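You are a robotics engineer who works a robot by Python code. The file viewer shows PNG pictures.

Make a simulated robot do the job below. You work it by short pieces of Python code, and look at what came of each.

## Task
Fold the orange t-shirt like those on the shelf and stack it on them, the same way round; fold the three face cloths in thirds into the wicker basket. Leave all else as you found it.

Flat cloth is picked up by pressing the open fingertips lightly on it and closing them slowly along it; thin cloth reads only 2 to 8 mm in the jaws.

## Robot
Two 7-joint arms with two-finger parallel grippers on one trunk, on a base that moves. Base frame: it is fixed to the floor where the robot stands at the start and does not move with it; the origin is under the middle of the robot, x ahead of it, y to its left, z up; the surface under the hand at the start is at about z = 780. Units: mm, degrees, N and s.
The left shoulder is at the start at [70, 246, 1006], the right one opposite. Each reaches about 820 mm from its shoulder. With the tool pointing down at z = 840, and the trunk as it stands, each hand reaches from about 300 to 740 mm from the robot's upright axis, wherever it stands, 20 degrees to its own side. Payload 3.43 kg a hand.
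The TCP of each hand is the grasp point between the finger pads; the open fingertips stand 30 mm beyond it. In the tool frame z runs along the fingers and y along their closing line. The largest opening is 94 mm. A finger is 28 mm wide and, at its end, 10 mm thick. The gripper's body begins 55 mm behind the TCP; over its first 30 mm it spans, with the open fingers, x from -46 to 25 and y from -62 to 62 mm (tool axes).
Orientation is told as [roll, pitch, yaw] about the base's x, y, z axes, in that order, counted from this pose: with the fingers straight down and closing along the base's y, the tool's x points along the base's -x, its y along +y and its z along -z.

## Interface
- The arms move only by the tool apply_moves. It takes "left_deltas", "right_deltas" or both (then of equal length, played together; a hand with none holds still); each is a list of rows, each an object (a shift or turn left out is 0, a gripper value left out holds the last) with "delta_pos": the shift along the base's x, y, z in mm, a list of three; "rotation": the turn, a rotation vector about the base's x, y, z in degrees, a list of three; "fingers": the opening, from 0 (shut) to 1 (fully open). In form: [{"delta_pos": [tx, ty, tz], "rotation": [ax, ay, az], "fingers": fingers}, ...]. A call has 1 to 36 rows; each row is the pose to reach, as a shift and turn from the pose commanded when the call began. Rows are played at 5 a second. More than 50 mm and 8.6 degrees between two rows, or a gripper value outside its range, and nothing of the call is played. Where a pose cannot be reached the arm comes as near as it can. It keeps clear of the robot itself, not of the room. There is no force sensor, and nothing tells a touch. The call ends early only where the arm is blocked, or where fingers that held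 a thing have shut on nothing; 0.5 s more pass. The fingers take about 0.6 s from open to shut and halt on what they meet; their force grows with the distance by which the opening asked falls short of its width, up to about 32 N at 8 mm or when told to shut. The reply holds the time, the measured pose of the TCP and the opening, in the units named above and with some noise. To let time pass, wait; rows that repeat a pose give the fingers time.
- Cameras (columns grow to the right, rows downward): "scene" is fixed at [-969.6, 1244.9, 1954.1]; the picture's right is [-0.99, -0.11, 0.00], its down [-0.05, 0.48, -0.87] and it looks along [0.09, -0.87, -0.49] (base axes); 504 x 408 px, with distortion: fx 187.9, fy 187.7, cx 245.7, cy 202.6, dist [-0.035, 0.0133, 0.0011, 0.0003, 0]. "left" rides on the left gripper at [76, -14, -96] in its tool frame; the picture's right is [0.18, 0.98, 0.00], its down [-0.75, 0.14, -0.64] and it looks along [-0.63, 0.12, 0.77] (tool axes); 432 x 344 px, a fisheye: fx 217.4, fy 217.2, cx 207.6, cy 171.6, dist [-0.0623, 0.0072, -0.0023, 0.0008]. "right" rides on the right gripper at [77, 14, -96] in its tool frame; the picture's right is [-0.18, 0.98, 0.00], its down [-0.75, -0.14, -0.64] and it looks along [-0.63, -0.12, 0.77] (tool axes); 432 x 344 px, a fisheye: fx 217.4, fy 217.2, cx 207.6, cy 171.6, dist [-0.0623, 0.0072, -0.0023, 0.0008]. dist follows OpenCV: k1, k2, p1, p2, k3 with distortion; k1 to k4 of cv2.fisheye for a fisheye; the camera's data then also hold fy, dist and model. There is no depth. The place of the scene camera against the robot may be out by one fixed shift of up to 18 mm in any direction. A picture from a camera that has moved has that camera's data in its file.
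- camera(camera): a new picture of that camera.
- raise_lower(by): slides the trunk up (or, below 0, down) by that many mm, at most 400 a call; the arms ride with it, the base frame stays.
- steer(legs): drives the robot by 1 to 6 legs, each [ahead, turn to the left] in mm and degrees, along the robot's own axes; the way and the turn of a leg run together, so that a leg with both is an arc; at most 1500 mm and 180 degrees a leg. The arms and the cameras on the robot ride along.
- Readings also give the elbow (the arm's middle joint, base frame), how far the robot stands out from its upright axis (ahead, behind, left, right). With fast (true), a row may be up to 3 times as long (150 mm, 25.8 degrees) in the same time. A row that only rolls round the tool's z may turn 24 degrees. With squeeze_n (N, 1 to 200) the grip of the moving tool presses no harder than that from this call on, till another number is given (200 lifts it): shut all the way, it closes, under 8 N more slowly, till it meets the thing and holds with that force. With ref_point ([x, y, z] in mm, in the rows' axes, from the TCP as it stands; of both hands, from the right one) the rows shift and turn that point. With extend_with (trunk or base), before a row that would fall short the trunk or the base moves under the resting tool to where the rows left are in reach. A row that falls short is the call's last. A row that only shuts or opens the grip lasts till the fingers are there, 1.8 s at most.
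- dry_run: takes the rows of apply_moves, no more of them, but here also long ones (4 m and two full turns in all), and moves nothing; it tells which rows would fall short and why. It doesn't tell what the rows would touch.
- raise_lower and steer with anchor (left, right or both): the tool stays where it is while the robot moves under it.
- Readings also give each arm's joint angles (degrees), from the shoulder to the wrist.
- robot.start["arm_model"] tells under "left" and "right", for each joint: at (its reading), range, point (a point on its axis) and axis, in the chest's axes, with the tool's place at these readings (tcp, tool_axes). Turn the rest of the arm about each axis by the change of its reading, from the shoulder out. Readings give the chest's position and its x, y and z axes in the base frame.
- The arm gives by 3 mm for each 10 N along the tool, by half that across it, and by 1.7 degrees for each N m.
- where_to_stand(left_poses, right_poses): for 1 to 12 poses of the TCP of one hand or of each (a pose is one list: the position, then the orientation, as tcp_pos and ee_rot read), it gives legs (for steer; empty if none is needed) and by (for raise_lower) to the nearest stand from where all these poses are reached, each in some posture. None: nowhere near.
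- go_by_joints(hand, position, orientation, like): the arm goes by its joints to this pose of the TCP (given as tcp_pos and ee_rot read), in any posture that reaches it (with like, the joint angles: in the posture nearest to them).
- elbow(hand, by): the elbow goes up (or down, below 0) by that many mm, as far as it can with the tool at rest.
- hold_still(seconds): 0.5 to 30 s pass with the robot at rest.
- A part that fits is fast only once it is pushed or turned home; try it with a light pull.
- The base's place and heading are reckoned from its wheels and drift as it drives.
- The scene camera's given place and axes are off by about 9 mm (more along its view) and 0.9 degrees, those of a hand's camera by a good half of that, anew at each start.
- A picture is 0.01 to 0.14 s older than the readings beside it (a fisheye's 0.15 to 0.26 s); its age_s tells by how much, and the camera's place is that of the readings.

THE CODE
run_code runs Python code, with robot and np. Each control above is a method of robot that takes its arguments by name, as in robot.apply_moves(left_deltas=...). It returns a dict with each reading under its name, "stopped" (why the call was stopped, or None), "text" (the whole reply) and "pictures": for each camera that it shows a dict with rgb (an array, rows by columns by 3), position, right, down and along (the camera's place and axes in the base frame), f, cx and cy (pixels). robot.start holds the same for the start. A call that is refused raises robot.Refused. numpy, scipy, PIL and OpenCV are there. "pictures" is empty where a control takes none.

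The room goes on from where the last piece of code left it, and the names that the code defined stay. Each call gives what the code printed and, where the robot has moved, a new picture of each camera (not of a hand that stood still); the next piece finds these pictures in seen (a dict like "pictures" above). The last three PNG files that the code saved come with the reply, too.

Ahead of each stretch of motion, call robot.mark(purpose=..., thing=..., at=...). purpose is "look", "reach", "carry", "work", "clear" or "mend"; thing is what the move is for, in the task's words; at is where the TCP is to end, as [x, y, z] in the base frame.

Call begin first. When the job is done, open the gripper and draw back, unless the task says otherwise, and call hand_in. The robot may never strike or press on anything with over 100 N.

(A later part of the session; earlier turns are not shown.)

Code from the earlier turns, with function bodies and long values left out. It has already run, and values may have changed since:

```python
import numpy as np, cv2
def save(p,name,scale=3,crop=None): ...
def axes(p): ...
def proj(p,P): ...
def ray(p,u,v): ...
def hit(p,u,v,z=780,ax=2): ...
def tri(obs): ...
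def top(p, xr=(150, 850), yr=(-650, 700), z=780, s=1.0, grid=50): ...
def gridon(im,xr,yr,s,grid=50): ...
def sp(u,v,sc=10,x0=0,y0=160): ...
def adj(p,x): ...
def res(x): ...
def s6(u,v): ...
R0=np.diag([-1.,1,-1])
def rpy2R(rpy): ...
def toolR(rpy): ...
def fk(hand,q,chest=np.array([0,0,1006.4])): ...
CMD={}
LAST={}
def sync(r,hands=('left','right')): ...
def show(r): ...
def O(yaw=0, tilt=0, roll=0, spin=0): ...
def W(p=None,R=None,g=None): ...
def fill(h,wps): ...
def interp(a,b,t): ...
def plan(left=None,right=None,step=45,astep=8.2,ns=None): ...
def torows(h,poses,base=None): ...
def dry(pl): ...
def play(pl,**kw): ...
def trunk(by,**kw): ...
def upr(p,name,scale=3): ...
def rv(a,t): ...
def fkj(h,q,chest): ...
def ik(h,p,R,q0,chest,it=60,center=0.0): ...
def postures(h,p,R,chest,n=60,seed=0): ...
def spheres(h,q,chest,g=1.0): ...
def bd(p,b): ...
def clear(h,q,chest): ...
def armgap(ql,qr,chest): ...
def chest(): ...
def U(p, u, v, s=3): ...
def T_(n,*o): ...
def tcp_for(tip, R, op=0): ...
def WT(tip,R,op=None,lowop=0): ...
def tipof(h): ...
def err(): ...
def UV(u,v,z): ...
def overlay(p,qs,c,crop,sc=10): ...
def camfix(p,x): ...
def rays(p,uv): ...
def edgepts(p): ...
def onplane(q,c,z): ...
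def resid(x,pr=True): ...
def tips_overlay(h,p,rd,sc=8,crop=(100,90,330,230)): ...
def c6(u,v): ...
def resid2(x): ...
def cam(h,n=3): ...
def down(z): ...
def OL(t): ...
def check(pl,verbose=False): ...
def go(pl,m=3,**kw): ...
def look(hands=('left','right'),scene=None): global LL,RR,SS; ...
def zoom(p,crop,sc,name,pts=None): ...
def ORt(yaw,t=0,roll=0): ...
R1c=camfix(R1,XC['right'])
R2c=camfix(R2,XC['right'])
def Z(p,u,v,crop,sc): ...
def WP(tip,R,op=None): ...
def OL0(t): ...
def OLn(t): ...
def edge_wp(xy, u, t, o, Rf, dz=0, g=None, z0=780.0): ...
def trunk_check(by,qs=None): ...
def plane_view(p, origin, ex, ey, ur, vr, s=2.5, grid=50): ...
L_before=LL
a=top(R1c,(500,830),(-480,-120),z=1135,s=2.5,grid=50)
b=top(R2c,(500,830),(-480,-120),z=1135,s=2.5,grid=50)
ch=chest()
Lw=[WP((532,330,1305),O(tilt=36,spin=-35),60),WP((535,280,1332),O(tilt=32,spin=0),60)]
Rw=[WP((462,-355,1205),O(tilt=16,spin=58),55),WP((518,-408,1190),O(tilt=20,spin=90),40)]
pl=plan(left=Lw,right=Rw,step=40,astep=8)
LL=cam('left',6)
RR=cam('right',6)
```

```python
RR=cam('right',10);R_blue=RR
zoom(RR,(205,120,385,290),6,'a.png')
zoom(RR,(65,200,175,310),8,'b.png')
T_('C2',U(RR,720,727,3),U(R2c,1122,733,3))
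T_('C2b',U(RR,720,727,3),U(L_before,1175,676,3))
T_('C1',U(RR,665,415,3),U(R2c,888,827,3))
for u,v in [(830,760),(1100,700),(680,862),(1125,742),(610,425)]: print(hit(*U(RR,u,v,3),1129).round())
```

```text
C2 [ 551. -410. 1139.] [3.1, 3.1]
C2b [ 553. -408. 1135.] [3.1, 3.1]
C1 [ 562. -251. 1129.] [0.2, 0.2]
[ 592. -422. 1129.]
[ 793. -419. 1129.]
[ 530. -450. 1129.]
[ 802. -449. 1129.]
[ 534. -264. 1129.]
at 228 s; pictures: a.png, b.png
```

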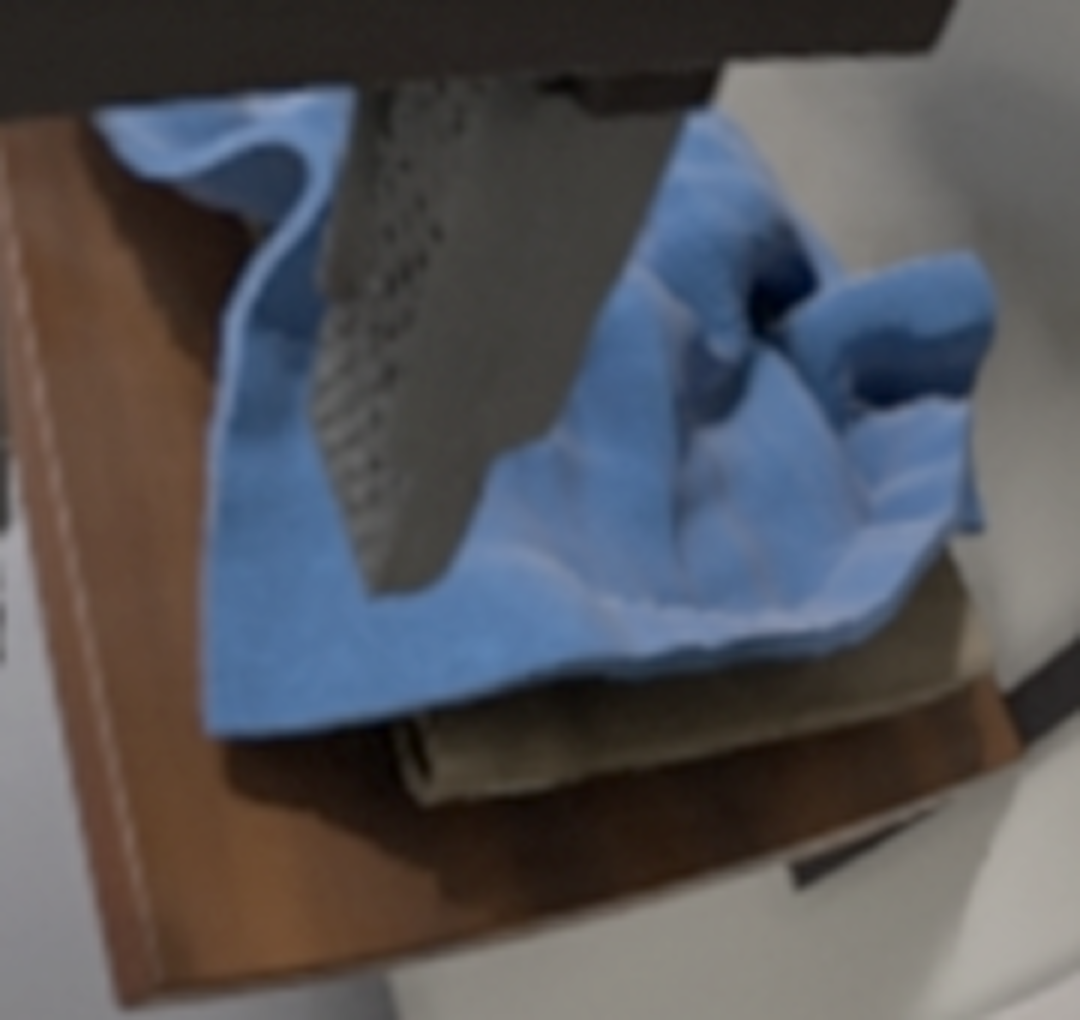

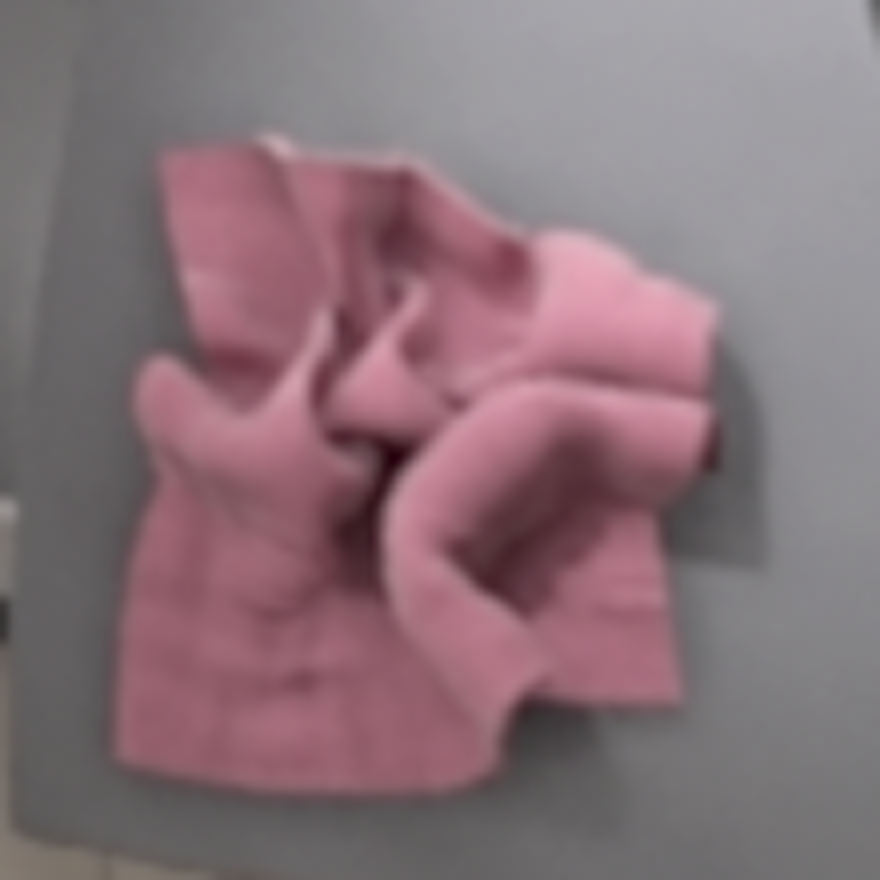

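```python
Rf=O(spin=90);xy=(576,-398);z0=1128.5
Rw=[edge_wp((566,-400),(-1,0),20,36,Rf,dz=24,z0=z0),edge_wp(xy,(-1,0),21,36,Rf,dz=0.5,z0=z0)]
Lw=[WP((470,240,1285),O(tilt=20,roll=-6,spin=-35),50),WP((410,200,1240),O(tilt=8,roll=-15,spin=-70),40)]
pl=plan(left=Lw,right=Rw,step=40,astep=8)
print(len(pl['left']))
go(pl,m=5)
RR=cam('right',6);zoom(RR,(130,110,370,310),5,'b.png')
```

```text
10
left min clear (30, 'body', 'shelf2', 0) end q [ 120.   68.   92.  120.  -25. -113.   23.] elbow [ 188.  502. 1326.]
right min clear (57, 'wrist', 'shelf2', 0) end q [123.  77.  66. 106. -68. -86. -37.] elbow [ 151. -523. 1294.]
arm gap (506, 'body', 'wrist', 6)
dry 10 rows: every row is in reach
t 231.0 stopped None chest [0.0, 0.1, 1254.8] base [-0.6, -2.3, 0.0]
  left [406.1, 208.5, 1270.4] [2.6, -16.9, -71.5] open 40.2 q [96.2, 64.7, 119.0, 119.4, -23.6, -126.2, 34.4] el [215.0, 497.0, 1285.0]
  right [546.4, -397.8, 1170.8] [-27.1, -0.1, 90.1] open 37.0 q [137.1, 75.4, 50.8, 105.3, -66.6, -82.4, -38.2] el [149.0, -521.0, 1312.0]
  ["left joints allow a turn about the tool's z of: [230.0, -150.0]", "right joints allow a turn about the tool's z of: [210.0, -130.0]"]
left meas-cmd [0.1 0.7 1.7] tip [ 410.2  200.7 1241.7] open 40.2
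right meas-cmd [0.1 0.2 2.3] tip [ 560.1 -397.7 1144.1] open 37.0
at 231 s; pictures: scene, right, left, b.png
```

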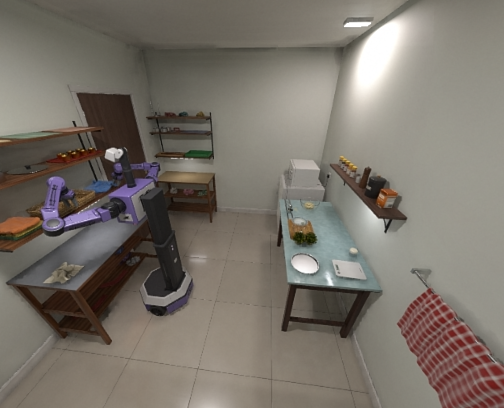

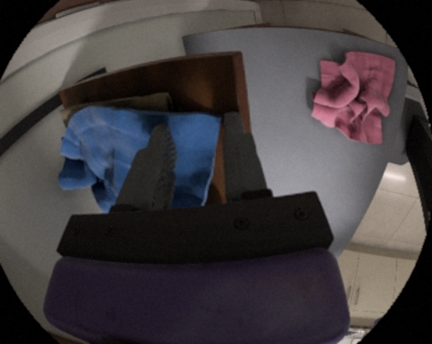

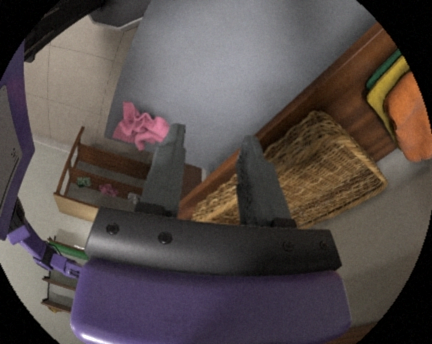

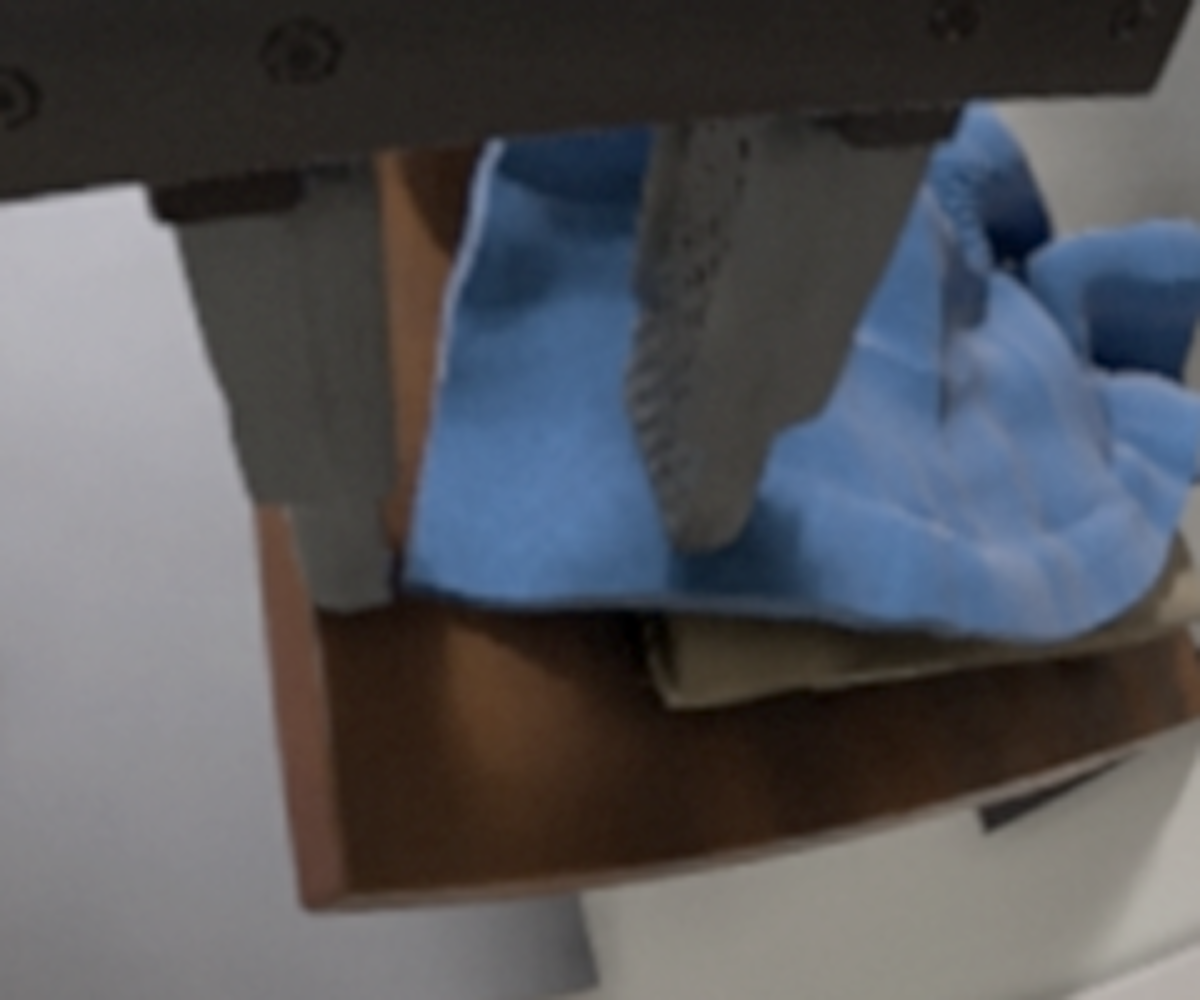

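```python
T_('C2',Z(RR,403,590,(130,110,370,310),5),U(R_blue,720,727,3))
xy=(575,-398)
Rw=[edge_wp(xy,(-1,0),t,o,Rf,dz=0.5,z0=z0) for o,t in [(31,15),(26,10),(20,7),(14,5)]]
w=edge_wp(xy,(-1,0),3,4,Rf,dz=0.5,z0=z0);w['g']=0.;Rw.append(w)
pl=plan(right=Rw)
go(pl,m=5)
RR=cam('right',6);zoom(RR,(130,110,370,310),5,'b.png')
```

```text
C2 [ 544. -412. 1141.] [1.7, 1.7]
right min clear (59, 'wrist', 'shelf2', 3) end q [128.  62.  55.  89. -50. -94. -40.] elbow [ 204. -491. 1337.]
arm gap (498, 'body', 'upper', 4)
dry 5 rows: every row is in reach
t 232.4 stopped None chest [-1.1, 0.5, 1254.5] base [-0.6, -2.3, 0.0]
  left [405.1, 208.5, 1270.4] [2.7, -16.9, -71.3] open 40.2 q [96.2, 64.7, 119.0, 119.5, -23.8, -126.1, 34.6] el [215.0, 497.0, 1285.0]
  right [564.9, -397.3, 1164.7] [-12.4, 0.0, 90.1] open 0.0 q [131.1, 61.4, 51.3, 88.6, -48.3, -92.7, -41.3] el [202.0, -489.0, 1345.0]
  ["right joints allow a turn about the tool's z of: [280.0, -130.0]"]
left meas-cmd [-0.9  0.7  1.7] tip [ 409.2  200.7 1241.7] open 40.2
right meas-cmd [-1.7  0.7  3.8] tip [ 571.3 -397.3 1135.4] open 0.0
at 232 s; pictures: scene, right, b.png
```

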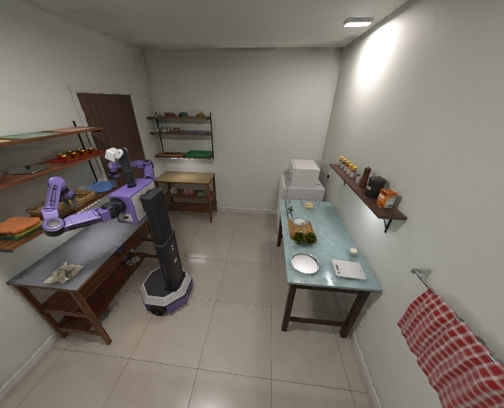

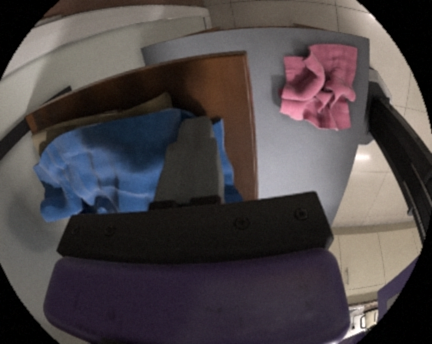

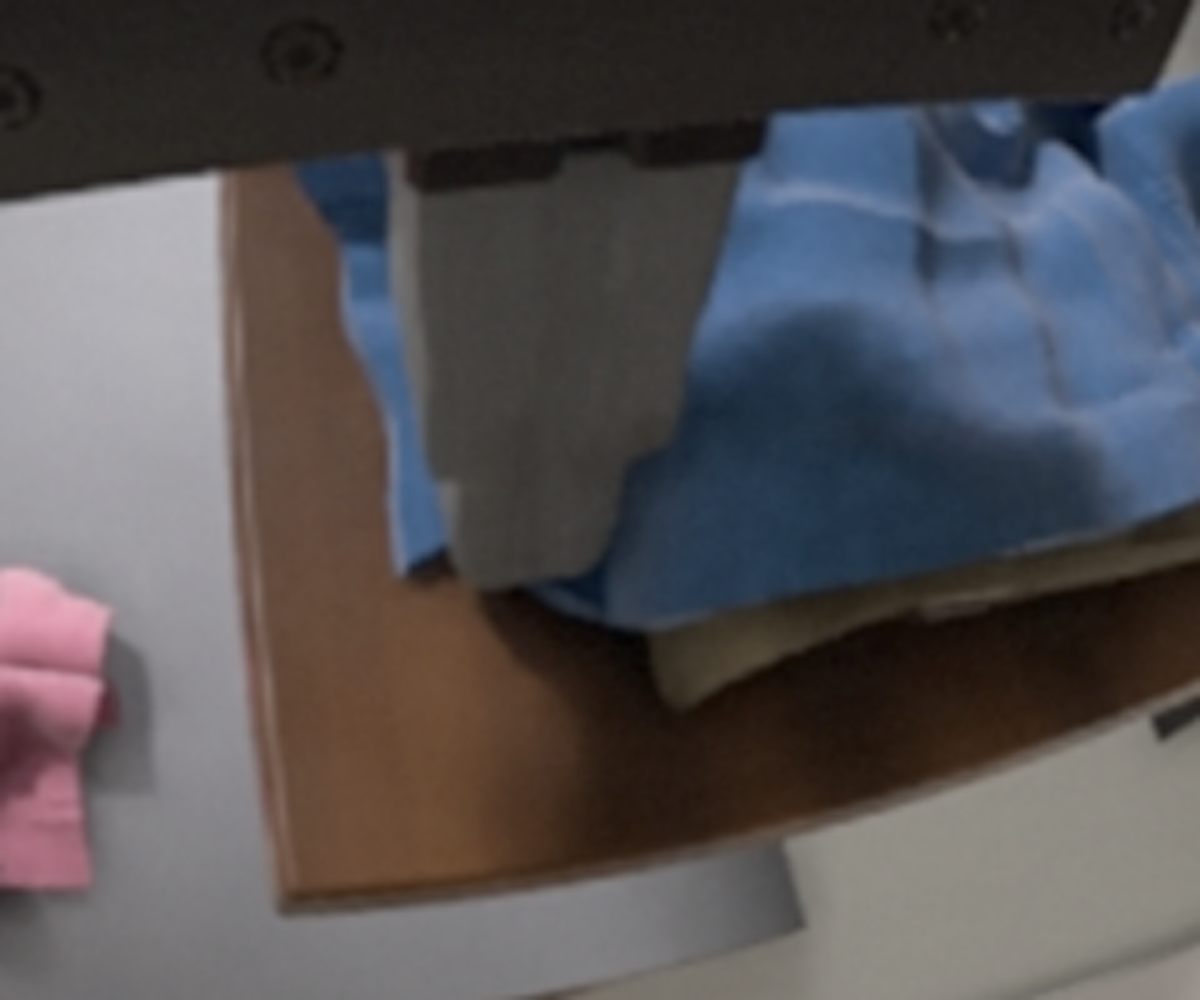

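```python
cr=(130,110,370,310)
for u,v in [(403,577),(390,450),(345,300),(540,595),(620,628),(680,712),(283,905),(235,400)]: print((u,v),hit(*Z(RR,u,v,cr,5),1133).round(1),hit(*Z(RR,u,v,cr,5),1130).round(1))
T=CMD['right']['R'].as_matrix()@R0
print(LAST['right_tcp_pos'])
```

```text
(403, 577) [ 554.5 -407.9 1133. ] [ 555.3 -406.4 1130. ]
(390, 450) [ 555.7 -388.1 1133. ] [ 556.5 -386.1 1130. ]
(345, 300) [ 552.4 -360.5 1133. ] [ 553.2 -357.8 1130. ]
(540, 595) [ 572.4 -411.8 1133. ] [ 573.6 -410.3 1130. ]
(620, 628) [ 582.4 -417.7 1133. ] [ 583.8 -416.4 1130. ]
(680, 712) [ 587.6 -430.9 1133. ] [ 589.2 -429.9 1130. ]
(283, 905) [ 534.2 -449.8 1133. ] [ 534.5 -449.3 1130. ]
(235, 400) [ 534.7 -379.5 1133. ] [ 535.  -377.3 1130. ]
[564.9, -397.3, 1164.7]
at 232 s; pictures: none, as the robot has not moved
```

```python
from scipy.spatial.transform import Rotation as Ro
def inner_wp(P,u,lean,o,Rf,g=None):
    # pad edge of the inner finger at P, hand leaning toward u
    u=np.array([u[0],u[1],0.]);u/=np.linalg.norm(u)
    od=u*np.cos(np.radians(lean))-np.array([0,0,1])*np.sin(np.radians(lean))
    R=Ro.from_rotvec(np.cross([0,0,1.],u)*np.radians(lean))*Rf
    return WP(np.array(P,float)+od*o/2,R,o if g is None else g)
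u=(-1,0);y=-396
Rw=[inner_wp((574,y,1146),u,12,4,Rf,g=0),inner_wp((576,y,1150),u,14,40,Rf),inner_wp((577,y,1148),u,21,62,Rf),inner_wp((577,y,1140),u,29,62,Rf),inner_wp((577,y,1129.8),u,35,62,Rf),inner_wp((560,y,1129.8),u,35,60,Rf),inner_wp((545,y,1129.8),u,35,50,Rf)]
pl=plan(right=Rw);print(len(pl['right']))
robot.mark(purpose='mend',thing='blue face cloth',at=[513,-396,1156])
go(pl,m=5)
RR=cam('right',6);zoom(RR,(100,110,340,310),5,'b.png')
```

```text
7
right min clear (46, 'wrist', 'shelf2', 0) end q [127.  91.  60. 120. -83. -78. -35.] elbow [  96. -536. 1256.]
arm gap (496, 'body', 'upper', 0)
dry 7 rows: every row is in reach
t 234.5 stopped None chest [-0.0, 0.3, 1254.5] base [-0.6, -2.3, 0.0]
  left [406.3, 208.4, 1270.0] [2.6, -16.9, -71.3] open 40.2 q [96.2, 64.7, 119.0, 119.4, -23.8, -126.1, 34.6] el [215.0, 497.0, 1285.0]
  right [507.3, -395.2, 1143.0] [-35.8, -0.1, 89.9] open 50.5 q [138.3, 91.5, 49.5, 120.9, -83.2, -78.5, -34.8] el [94.0, -536.0, 1253.0]
  ["right joints allow a turn about the tool's z of: [200.0, -130.0]"]
left meas-cmd [0.3 0.6 1.3] tip [ 410.4  200.6 1241.3] open 40.2
right meas-cmd [-0.   0.8  3. ] tip [ 524.8 -395.2 1118.7] open 50.5
at 234 s; pictures: scene, right, b.png
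```

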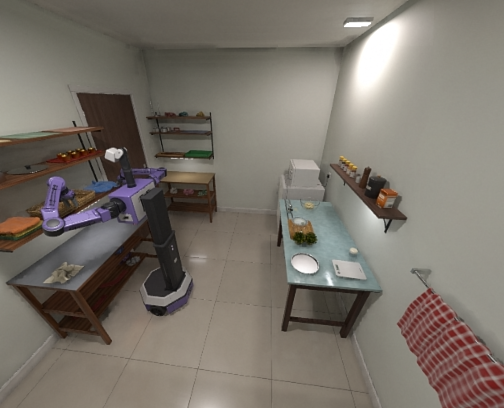

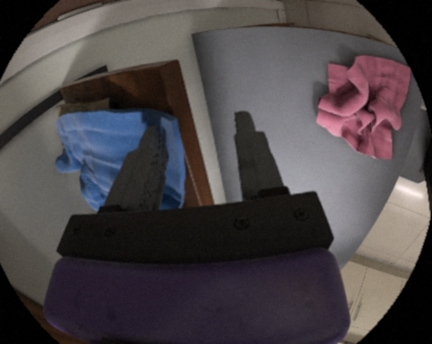

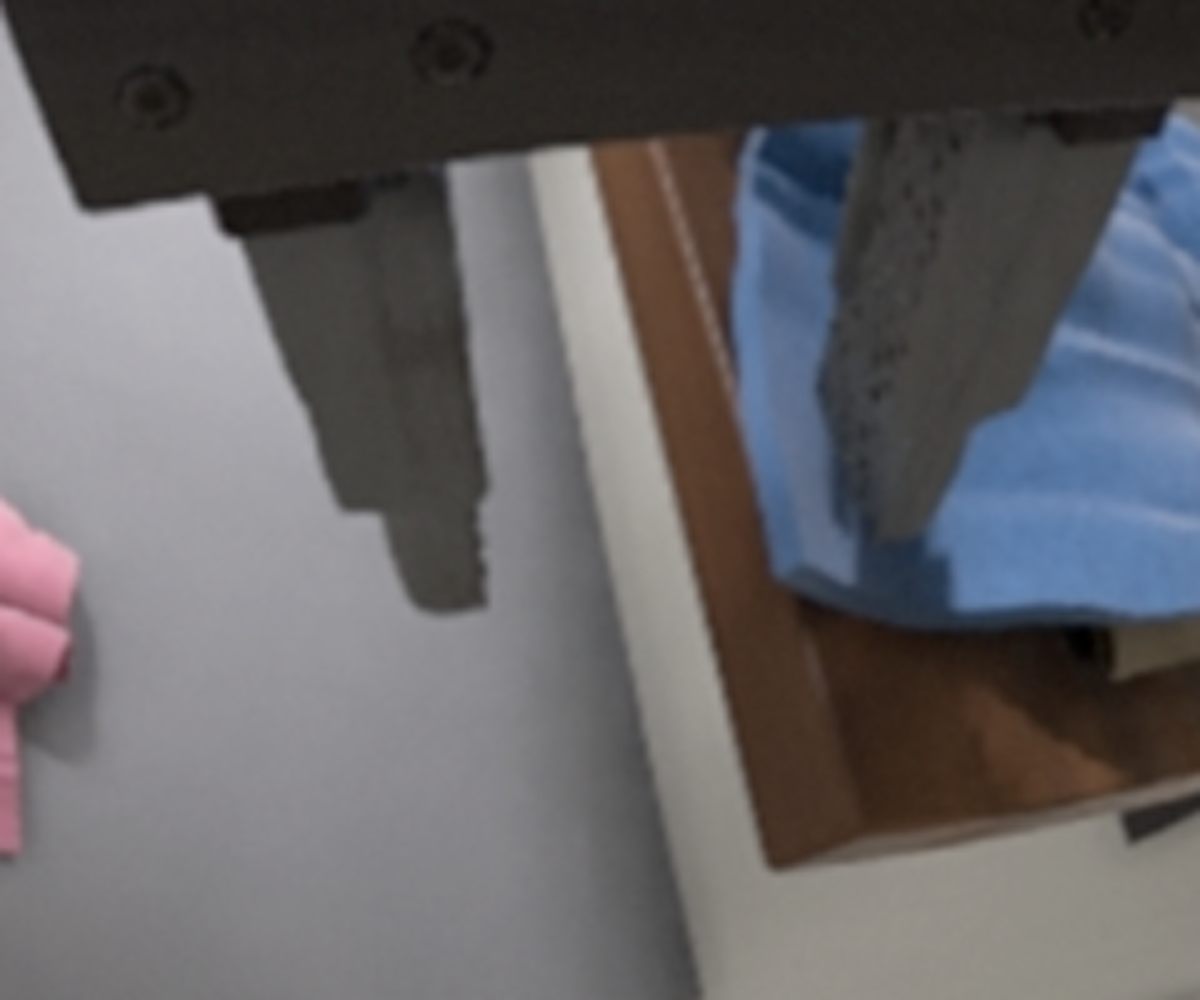

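```python
cr=(100,110,340,310)
for u,v in [(775,577),(735,330),(745,150),(880,540),(860,835),(700,290),(1115,680),(950,630)]: print((u,v),hit(*Z(RR,u,v,cr,5),1133).round(1),hit(*Z(RR,u,v,cr,5),1130).round(1),hit(*Z(RR,u,v,cr,5),1138).round(1))
print(RR['position'])
T_('olive',Z(RR,1115,680,cr,5),U(R_blue,830,760,3))
```

```text
(775, 577) [ 524.9 -415.7 1133. ] [ 528.5 -413.6 1130. ] [ 518.8 -419.1 1138. ]
(735, 330) [ 531.9 -374.8 1133. ] [ 535.8 -371.1 1130. ] [ 525.4 -380.9 1138. ]
(745, 150) [ 552.  -324.4 1133. ] [ 556.7 -318.8 1130. ] [ 544.1 -333.9 1138. ]
(880, 540) [ 549.1 -406.9 1133. ] [ 553.7 -404.5 1130. ] [ 541.4 -410.9 1138. ]
(860, 835) [ 527.1 -449.  1133. ] [ 530.8 -448.2 1130. ] [ 520.9 -450.2 1138. ]
(700, 290) [ 527. -369. 1133.] [ 530.7 -365.1 1130. ] [ 520.8 -375.5 1138. ]
(1115, 680) [ 606.5 -428.4 1133. ] [ 613.4 -426.8 1130. ] [ 595. -431. 1138.]
(950, 630) [ 558.8 -420.5 1133. ] [ 563.8 -418.7 1130. ] [ 550.5 -423.6 1138. ]
[ 432.87265308 -467.52116176 1208.83427932]
olive [ 578. -431. 1146.] [3.5, 3.5]
at 234 s; pictures: none, as the robot has not moved
```

```python
y=-397
Rw=[inner_wp((538,y,1129.8),u if False else (-1,0),38,36,Rf),inner_wp((532,y,1130),(-1,0),42,24,Rf),inner_wp((528,y,1130),(-1,0),45,14,Rf)]
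w=inner_wp((527,y,1130),(-1,0),45,3,Rf,g=0);Rw+=[w]
pl=plan(right=Rw);print(len(pl['right']))
go(pl,m=5)
RR=cam('right',6);zoom(RR,(100,110,340,310),5,'b.png')
```

```text
4
right min clear (84, 'body', 'shelf1', 0) end q [129.  98.  58. 126. -94. -71. -36.] elbow [  69. -536. 1234.]
arm gap (500, 'body', 'wrist', 0)
dry 4 rows: every row is in reach
t 235.9 stopped None chest [-0.2, 0.1, 1254.5] base [-0.6, -2.3, 0.0]
  left [406.0, 208.0, 1270.2] [2.6, -16.9, -71.3] open 40.2 q [96.2, 64.7, 119.0, 119.4, -23.8, -126.1, 34.6] el [215.0, 497.0, 1285.0]
  right [504.2, -396.4, 1151.4] [-45.3, -0.1, 89.9] open 0.0 q [138.6, 98.8, 49.7, 126.5, -94.5, -72.3, -35.7] el [70.0, -536.0, 1225.0]
  ["right joints allow a turn about the tool's z of: [200.0, -130.0]"]
left meas-cmd [0.  0.2 1.5] tip [ 410.1  200.2 1241.5] open 40.2
right meas-cmd [-0.5  0.6  1.2] tip [ 525.5 -396.4 1130.3] open 0.0
at 236 s; pictures: scene, right, b.png
```

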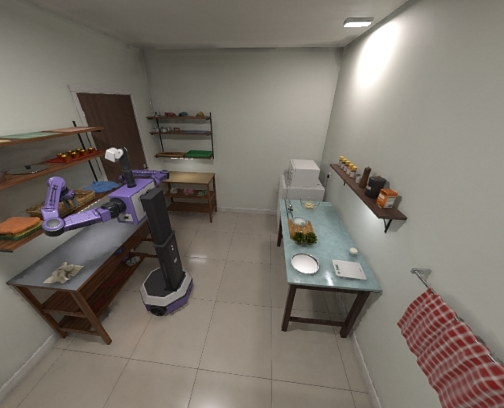

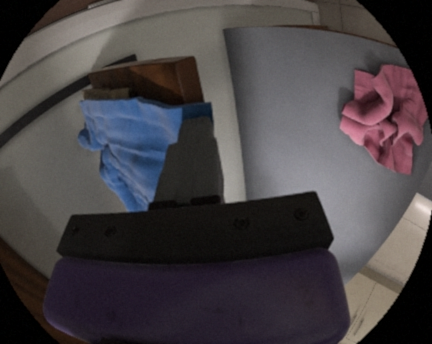

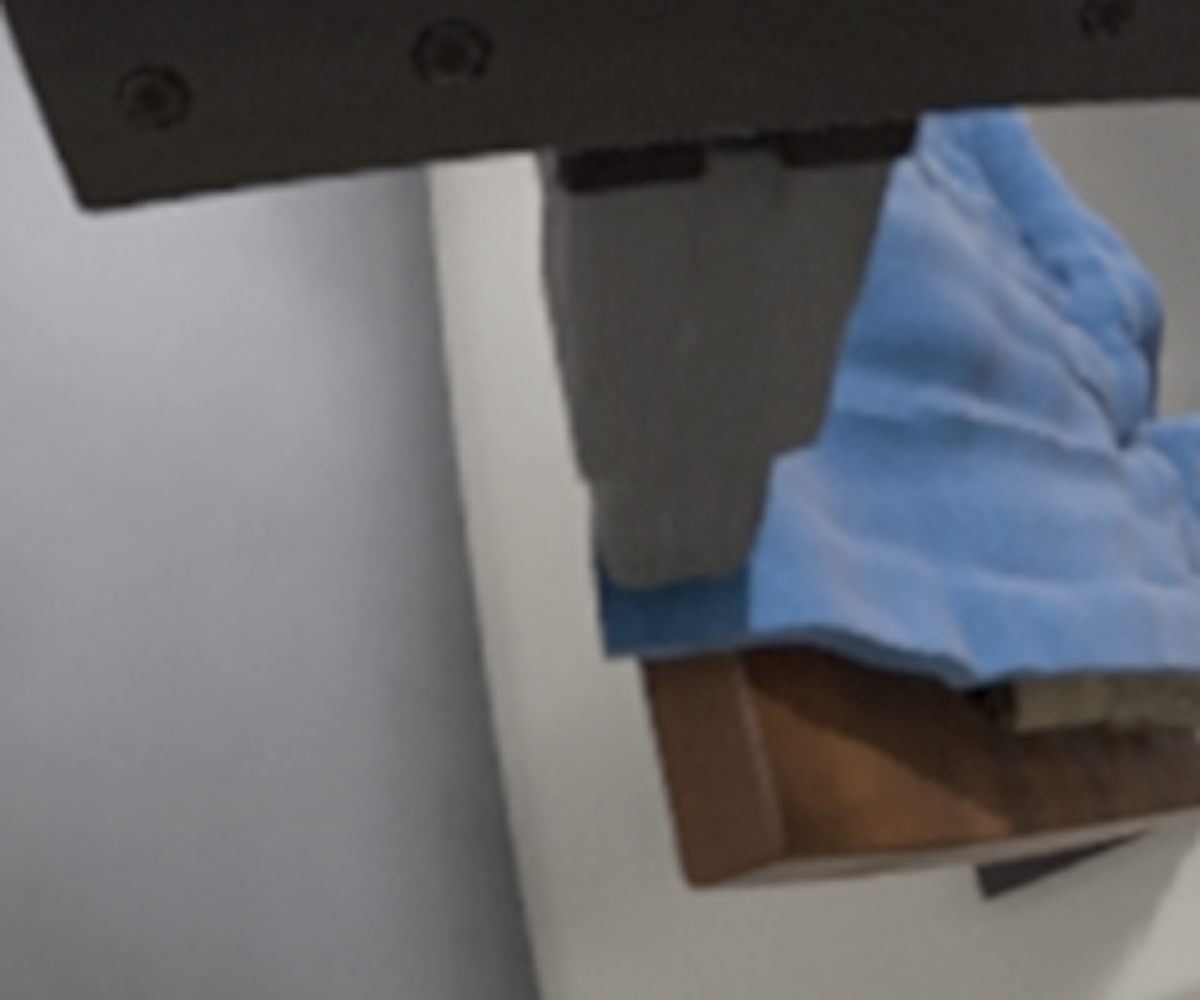

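```python
R_prev=RR
Rw=[inner_wp((524,y,1142),(-1,0),45,4,Rf,g=0),inner_wp((524,y,1150),(-1,0),52,28,Rf),inner_wp((522,y,1150),(-1,0),60,46,Rf)]
pl=plan(right=Rw);print(len(pl['right']))
go(pl,m=5)
RR=cam('right',6);zoom(RR,(100,110,340,310),5,'b.png')
```

```text
3
right min clear (101, 'body', 'shelf1', 0) end q [ 130.  112.   53.  136. -117.  -56.  -38.] elbow [  14. -523. 1185.]
arm gap (499, 'body', 'wrist', 0)
dry 3 rows: every row is in reach
t 237.1 stopped None chest [0.4, 0.3, 1255.8] base [-0.6, -2.3, 0.0]
  left [406.6, 208.2, 1269.9] [2.6, -16.9, -71.3] open 40.2 q [96.0, 64.8, 119.0, 119.6, -24.0, -125.9, 34.4] el [214.0, 497.0, 1285.0]
  right [484.6, -396.0, 1147.0] [-60.1, 0.1, 90.0] open 46.2 q [135.7, 114.3, 48.2, 136.1, -116.5, -58.9, -39.0] el [15.0, -519.0, 1171.0]
  ["right joints allow a turn about the tool's z of: [220.0, -140.0]"]
left meas-cmd [0.6 0.4 1.2] tip [ 410.7  200.4 1241.2] open 40.2
right meas-cmd [0.1 1.  1.9] tip [ 510.6 -396.  1132. ] open 46.2
at 237 s; pictures: scene, right, b.png
```

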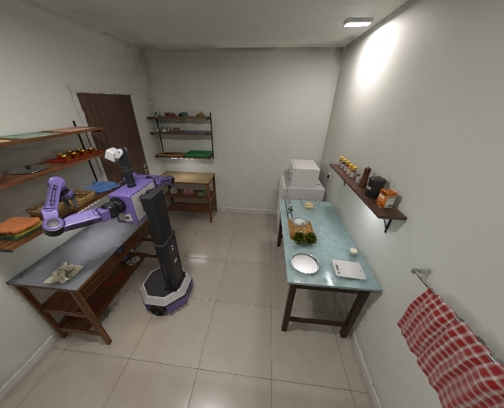

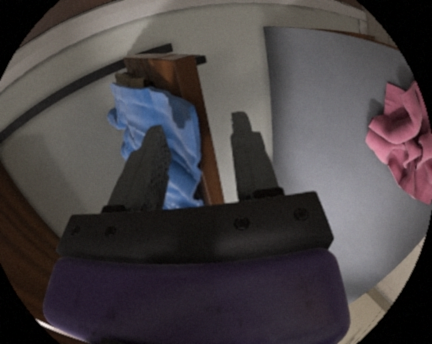

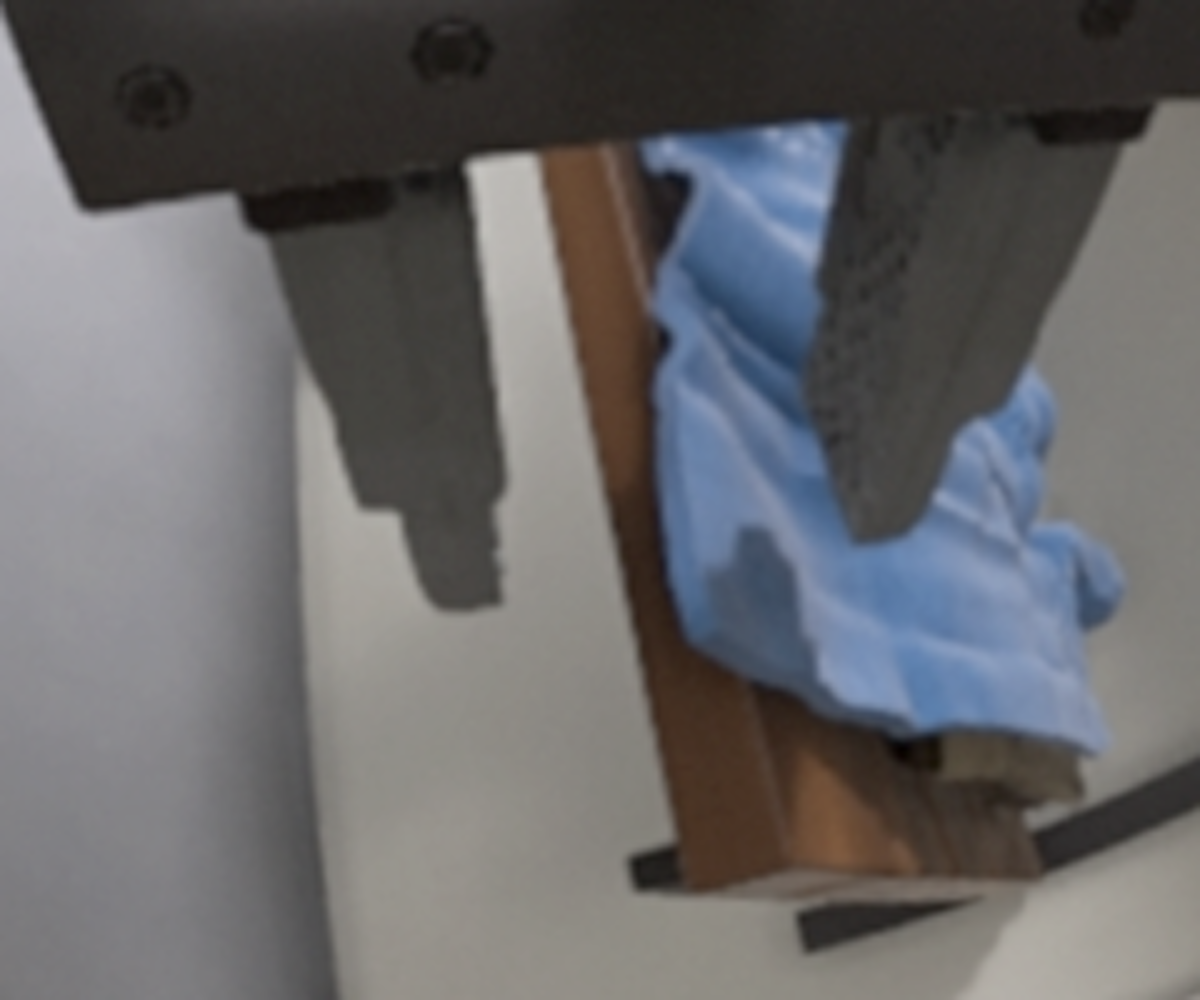

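```python
print(RR['position'],R_prev['position'])
T_('corner',Z(RR,690,640,cr,5),Z(R_prev,607,657,cr,5))
T_('shelf corner top',Z(RR,785,868,cr,5),Z(R_prev,785,850,cr,5),U(R_blue,692,850,3))
T_('shelf corner bot',Z(RR,685,890,cr,5),Z(R_prev,695,885,cr,5),U(R_blue,678,862,3))
for yy in (-412,-416,-420,-424): print(hit(*Z(RR,690,640,cr,5),yy,1).round(1),hit(*Z(R_prev,607,657,cr,5),yy,1).round(1))
for uv in [(665,520),(655,400),(650,305),(760,685)]:
    print(uv,[hit(*Z(RR,*uv,cr,5),z).round() for z in (1124,1128,1132,1136)])
LL=cam('left',8);zoom(LL,(200,100,330,230),8,'a.png')
SS=cam('scene',10);save(SS,'s.png',20,(80,170,125,205))
```

```text
[ 389.63160932 -468.14302846 1176.48744607] [ 419.93609987 -468.81993371 1204.01050358]
corner [ 503. -423. 1133.] [2.5, 2.5]
shelf corner top [ 535. -447. 1128.] [0.5, 0.7, 0.2]
shelf corner bot [ 537. -447. 1111.] [1.2, 0.8, 0.6]
[ 524.1 -412.  1125.6] [ 530.4 -412.  1110.5]
[ 514.5 -416.  1129.2] [ 522.6 -416.  1117. ]
[ 504.9 -420.  1132.8] [ 514.9 -420.  1123.6]
[ 495.3 -424.  1136.5] [ 507.1 -424.  1130.2]
(665, 520) [array([ 530., -389., 1124.]), array([ 519., -395., 1128.]), array([ 508., -401., 1132.]), array([ 498., -407., 1136.])]
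(655, 400) [array([ 538., -361., 1124.]), array([ 527., -369., 1128.]), array([ 516., -377., 1132.]), array([ 504., -385., 1136.])]
(650, 305) [array([ 549., -332., 1124.]), array([ 537., -342., 1128.]), array([ 525., -352., 1132.]), array([ 513., -363., 1136.])]
(760, 685) [array([ 555., -411., 1124.]), array([ 543., -416., 1128.]), array([ 530., -420., 1132.]), array([ 517., -424., 1136.])]
at 237 s; pictures: a.png, s.png
```

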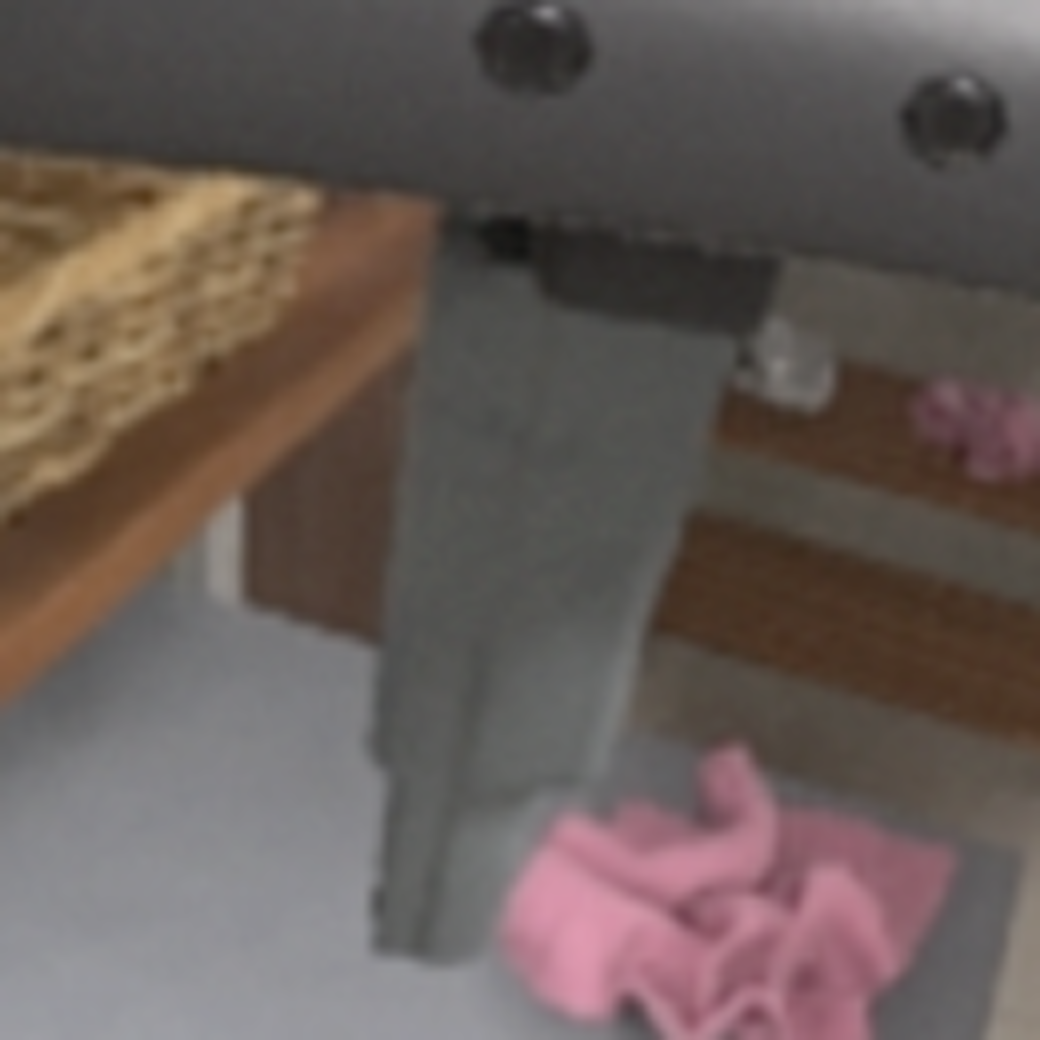

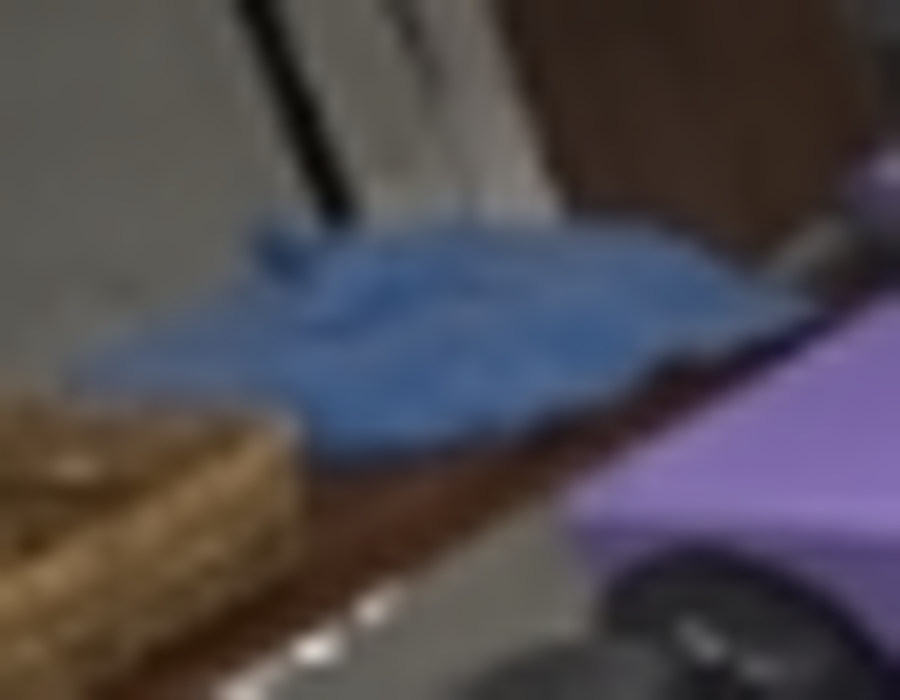

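```python
R=O(tilt=74,spin=90)
Rw=[WP((514,-402,1131),O(tilt=68,spin=90),42),WP((531,-404,1129),R,38),WP((531.5,-404,1129),R,16),WP((531.5,-404,1129),R,0)]
pl=plan(right=Rw);print(len(pl['right']))
go(pl,m=5)
RR=cam('right',6);zoom(RR,(100,110,340,310),5,'b.png')
```

```text
4
right min clear (88, 'body', 'shelf1', 2) end q [ 139.  120.   38.  134. -142.  -39.  -37.] elbow [   3. -506. 1145.]
arm gap (518, 'body', 'wrist', 0)
dry 4 rows: every row is in reach
t 238.8 stopped None chest [-0.3, 0.3, 1255.9] base [-0.6, -2.3, 0.0]
  left [405.9, 208.2, 1270.1] [2.6, -16.9, -71.3] open 40.2 q [96.0, 64.8, 119.0, 119.6, -24.1, -125.9, 34.4] el [214.0, 497.0, 1285.0]
  right [502.8, -403.5, 1140.3] [-74.6, 0.1, 89.9] open 3.0 q [140.8, 120.9, 36.3, 133.8, -142.2, -40.2, -38.2] el [4.0, -504.0, 1137.0]
  ["right joints allow a turn about the tool's z of: [240.0, -170.0]"]
left meas-cmd [-0.1  0.4  1.4] tip [ 410.   200.4 1241.4] open 40.2
right meas-cmd [0.1 0.5 3. ] tip [ 531.7 -403.6 1132.3] open 3.0
at 239 s; pictures: scene, right, b.png
```

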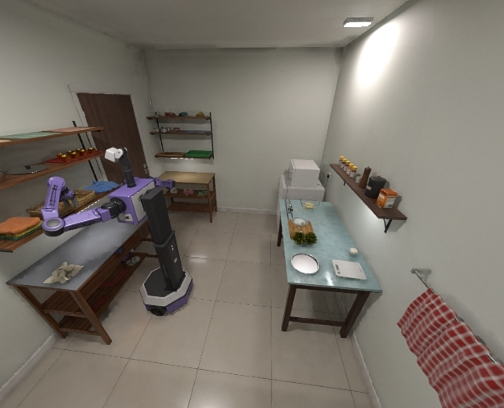

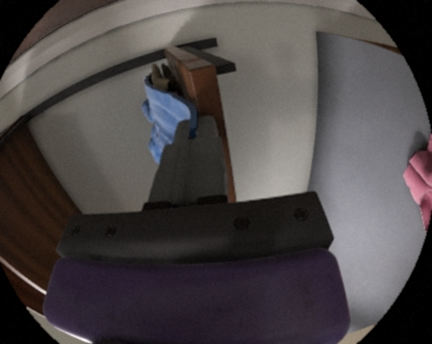

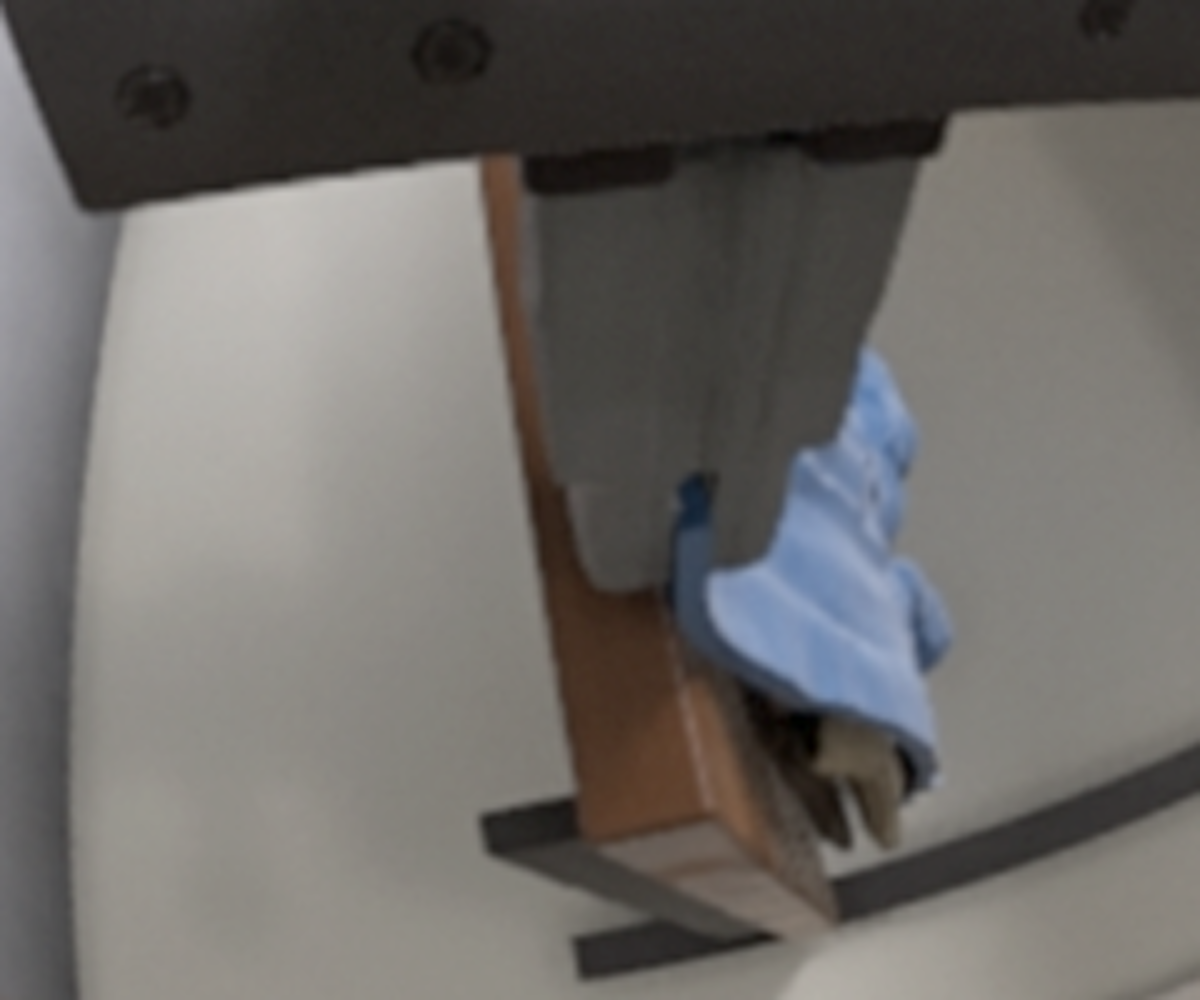

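```python
Rw=[WP((545,-395,1200),O(tilt=62,spin=90)),WP((545,-365,1310),O(tilt=48,spin=90))]
pl=plan(right=Rw,step=40);print(len(pl['right']))
robot.mark(purpose='carry',thing='blue face cloth',at=[523,-365,1330])
go(pl,m=10)
RR=cam('right',6);zoom(RR,(0,0,432,344),3,'b.png')
SS=cam('scene',10);save(SS,'s.png',14,(70,145,135,205))
```

```text
5
right min clear (46, 'body', 'shelf2', 4) end q [137.  80.  75. 114. -70. -90. -28.] elbow [ 128. -526. 1307.]
arm gap (478, 'body', 'wrist', 4)
dry 5 rows: every row is in reach
t 240.5 stopped None chest [-0.0, -0.1, 1255.8] base [-0.6, -2.3, 0.0]
  left [406.2, 207.9, 1270.1] [2.6, -16.8, -71.3] open 40.2 q [96.0, 64.8, 119.0, 119.6, -24.0, -125.9, 34.5] el [214.0, 497.0, 1285.0]
  right [522.3, -364.4, 1332.0] [-48.4, 0.1, 89.8] open 3.0 q [149.8, 79.3, 61.2, 114.7, -70.2, -87.2, -28.8] el [122.0, -526.0, 1317.0]
  ["right joints allow a turn about the tool's z of: [200.0, -140.0]"]
left meas-cmd [0.2 0.1 1.4] tip [ 410.3  200.1 1241.4] open 40.2
right meas-cmd [-0.4  0.6  1.9] tip [ 544.7 -364.5 1312.1] open 3.0
at 241 s; pictures: scene, right, b.png, s.png
```

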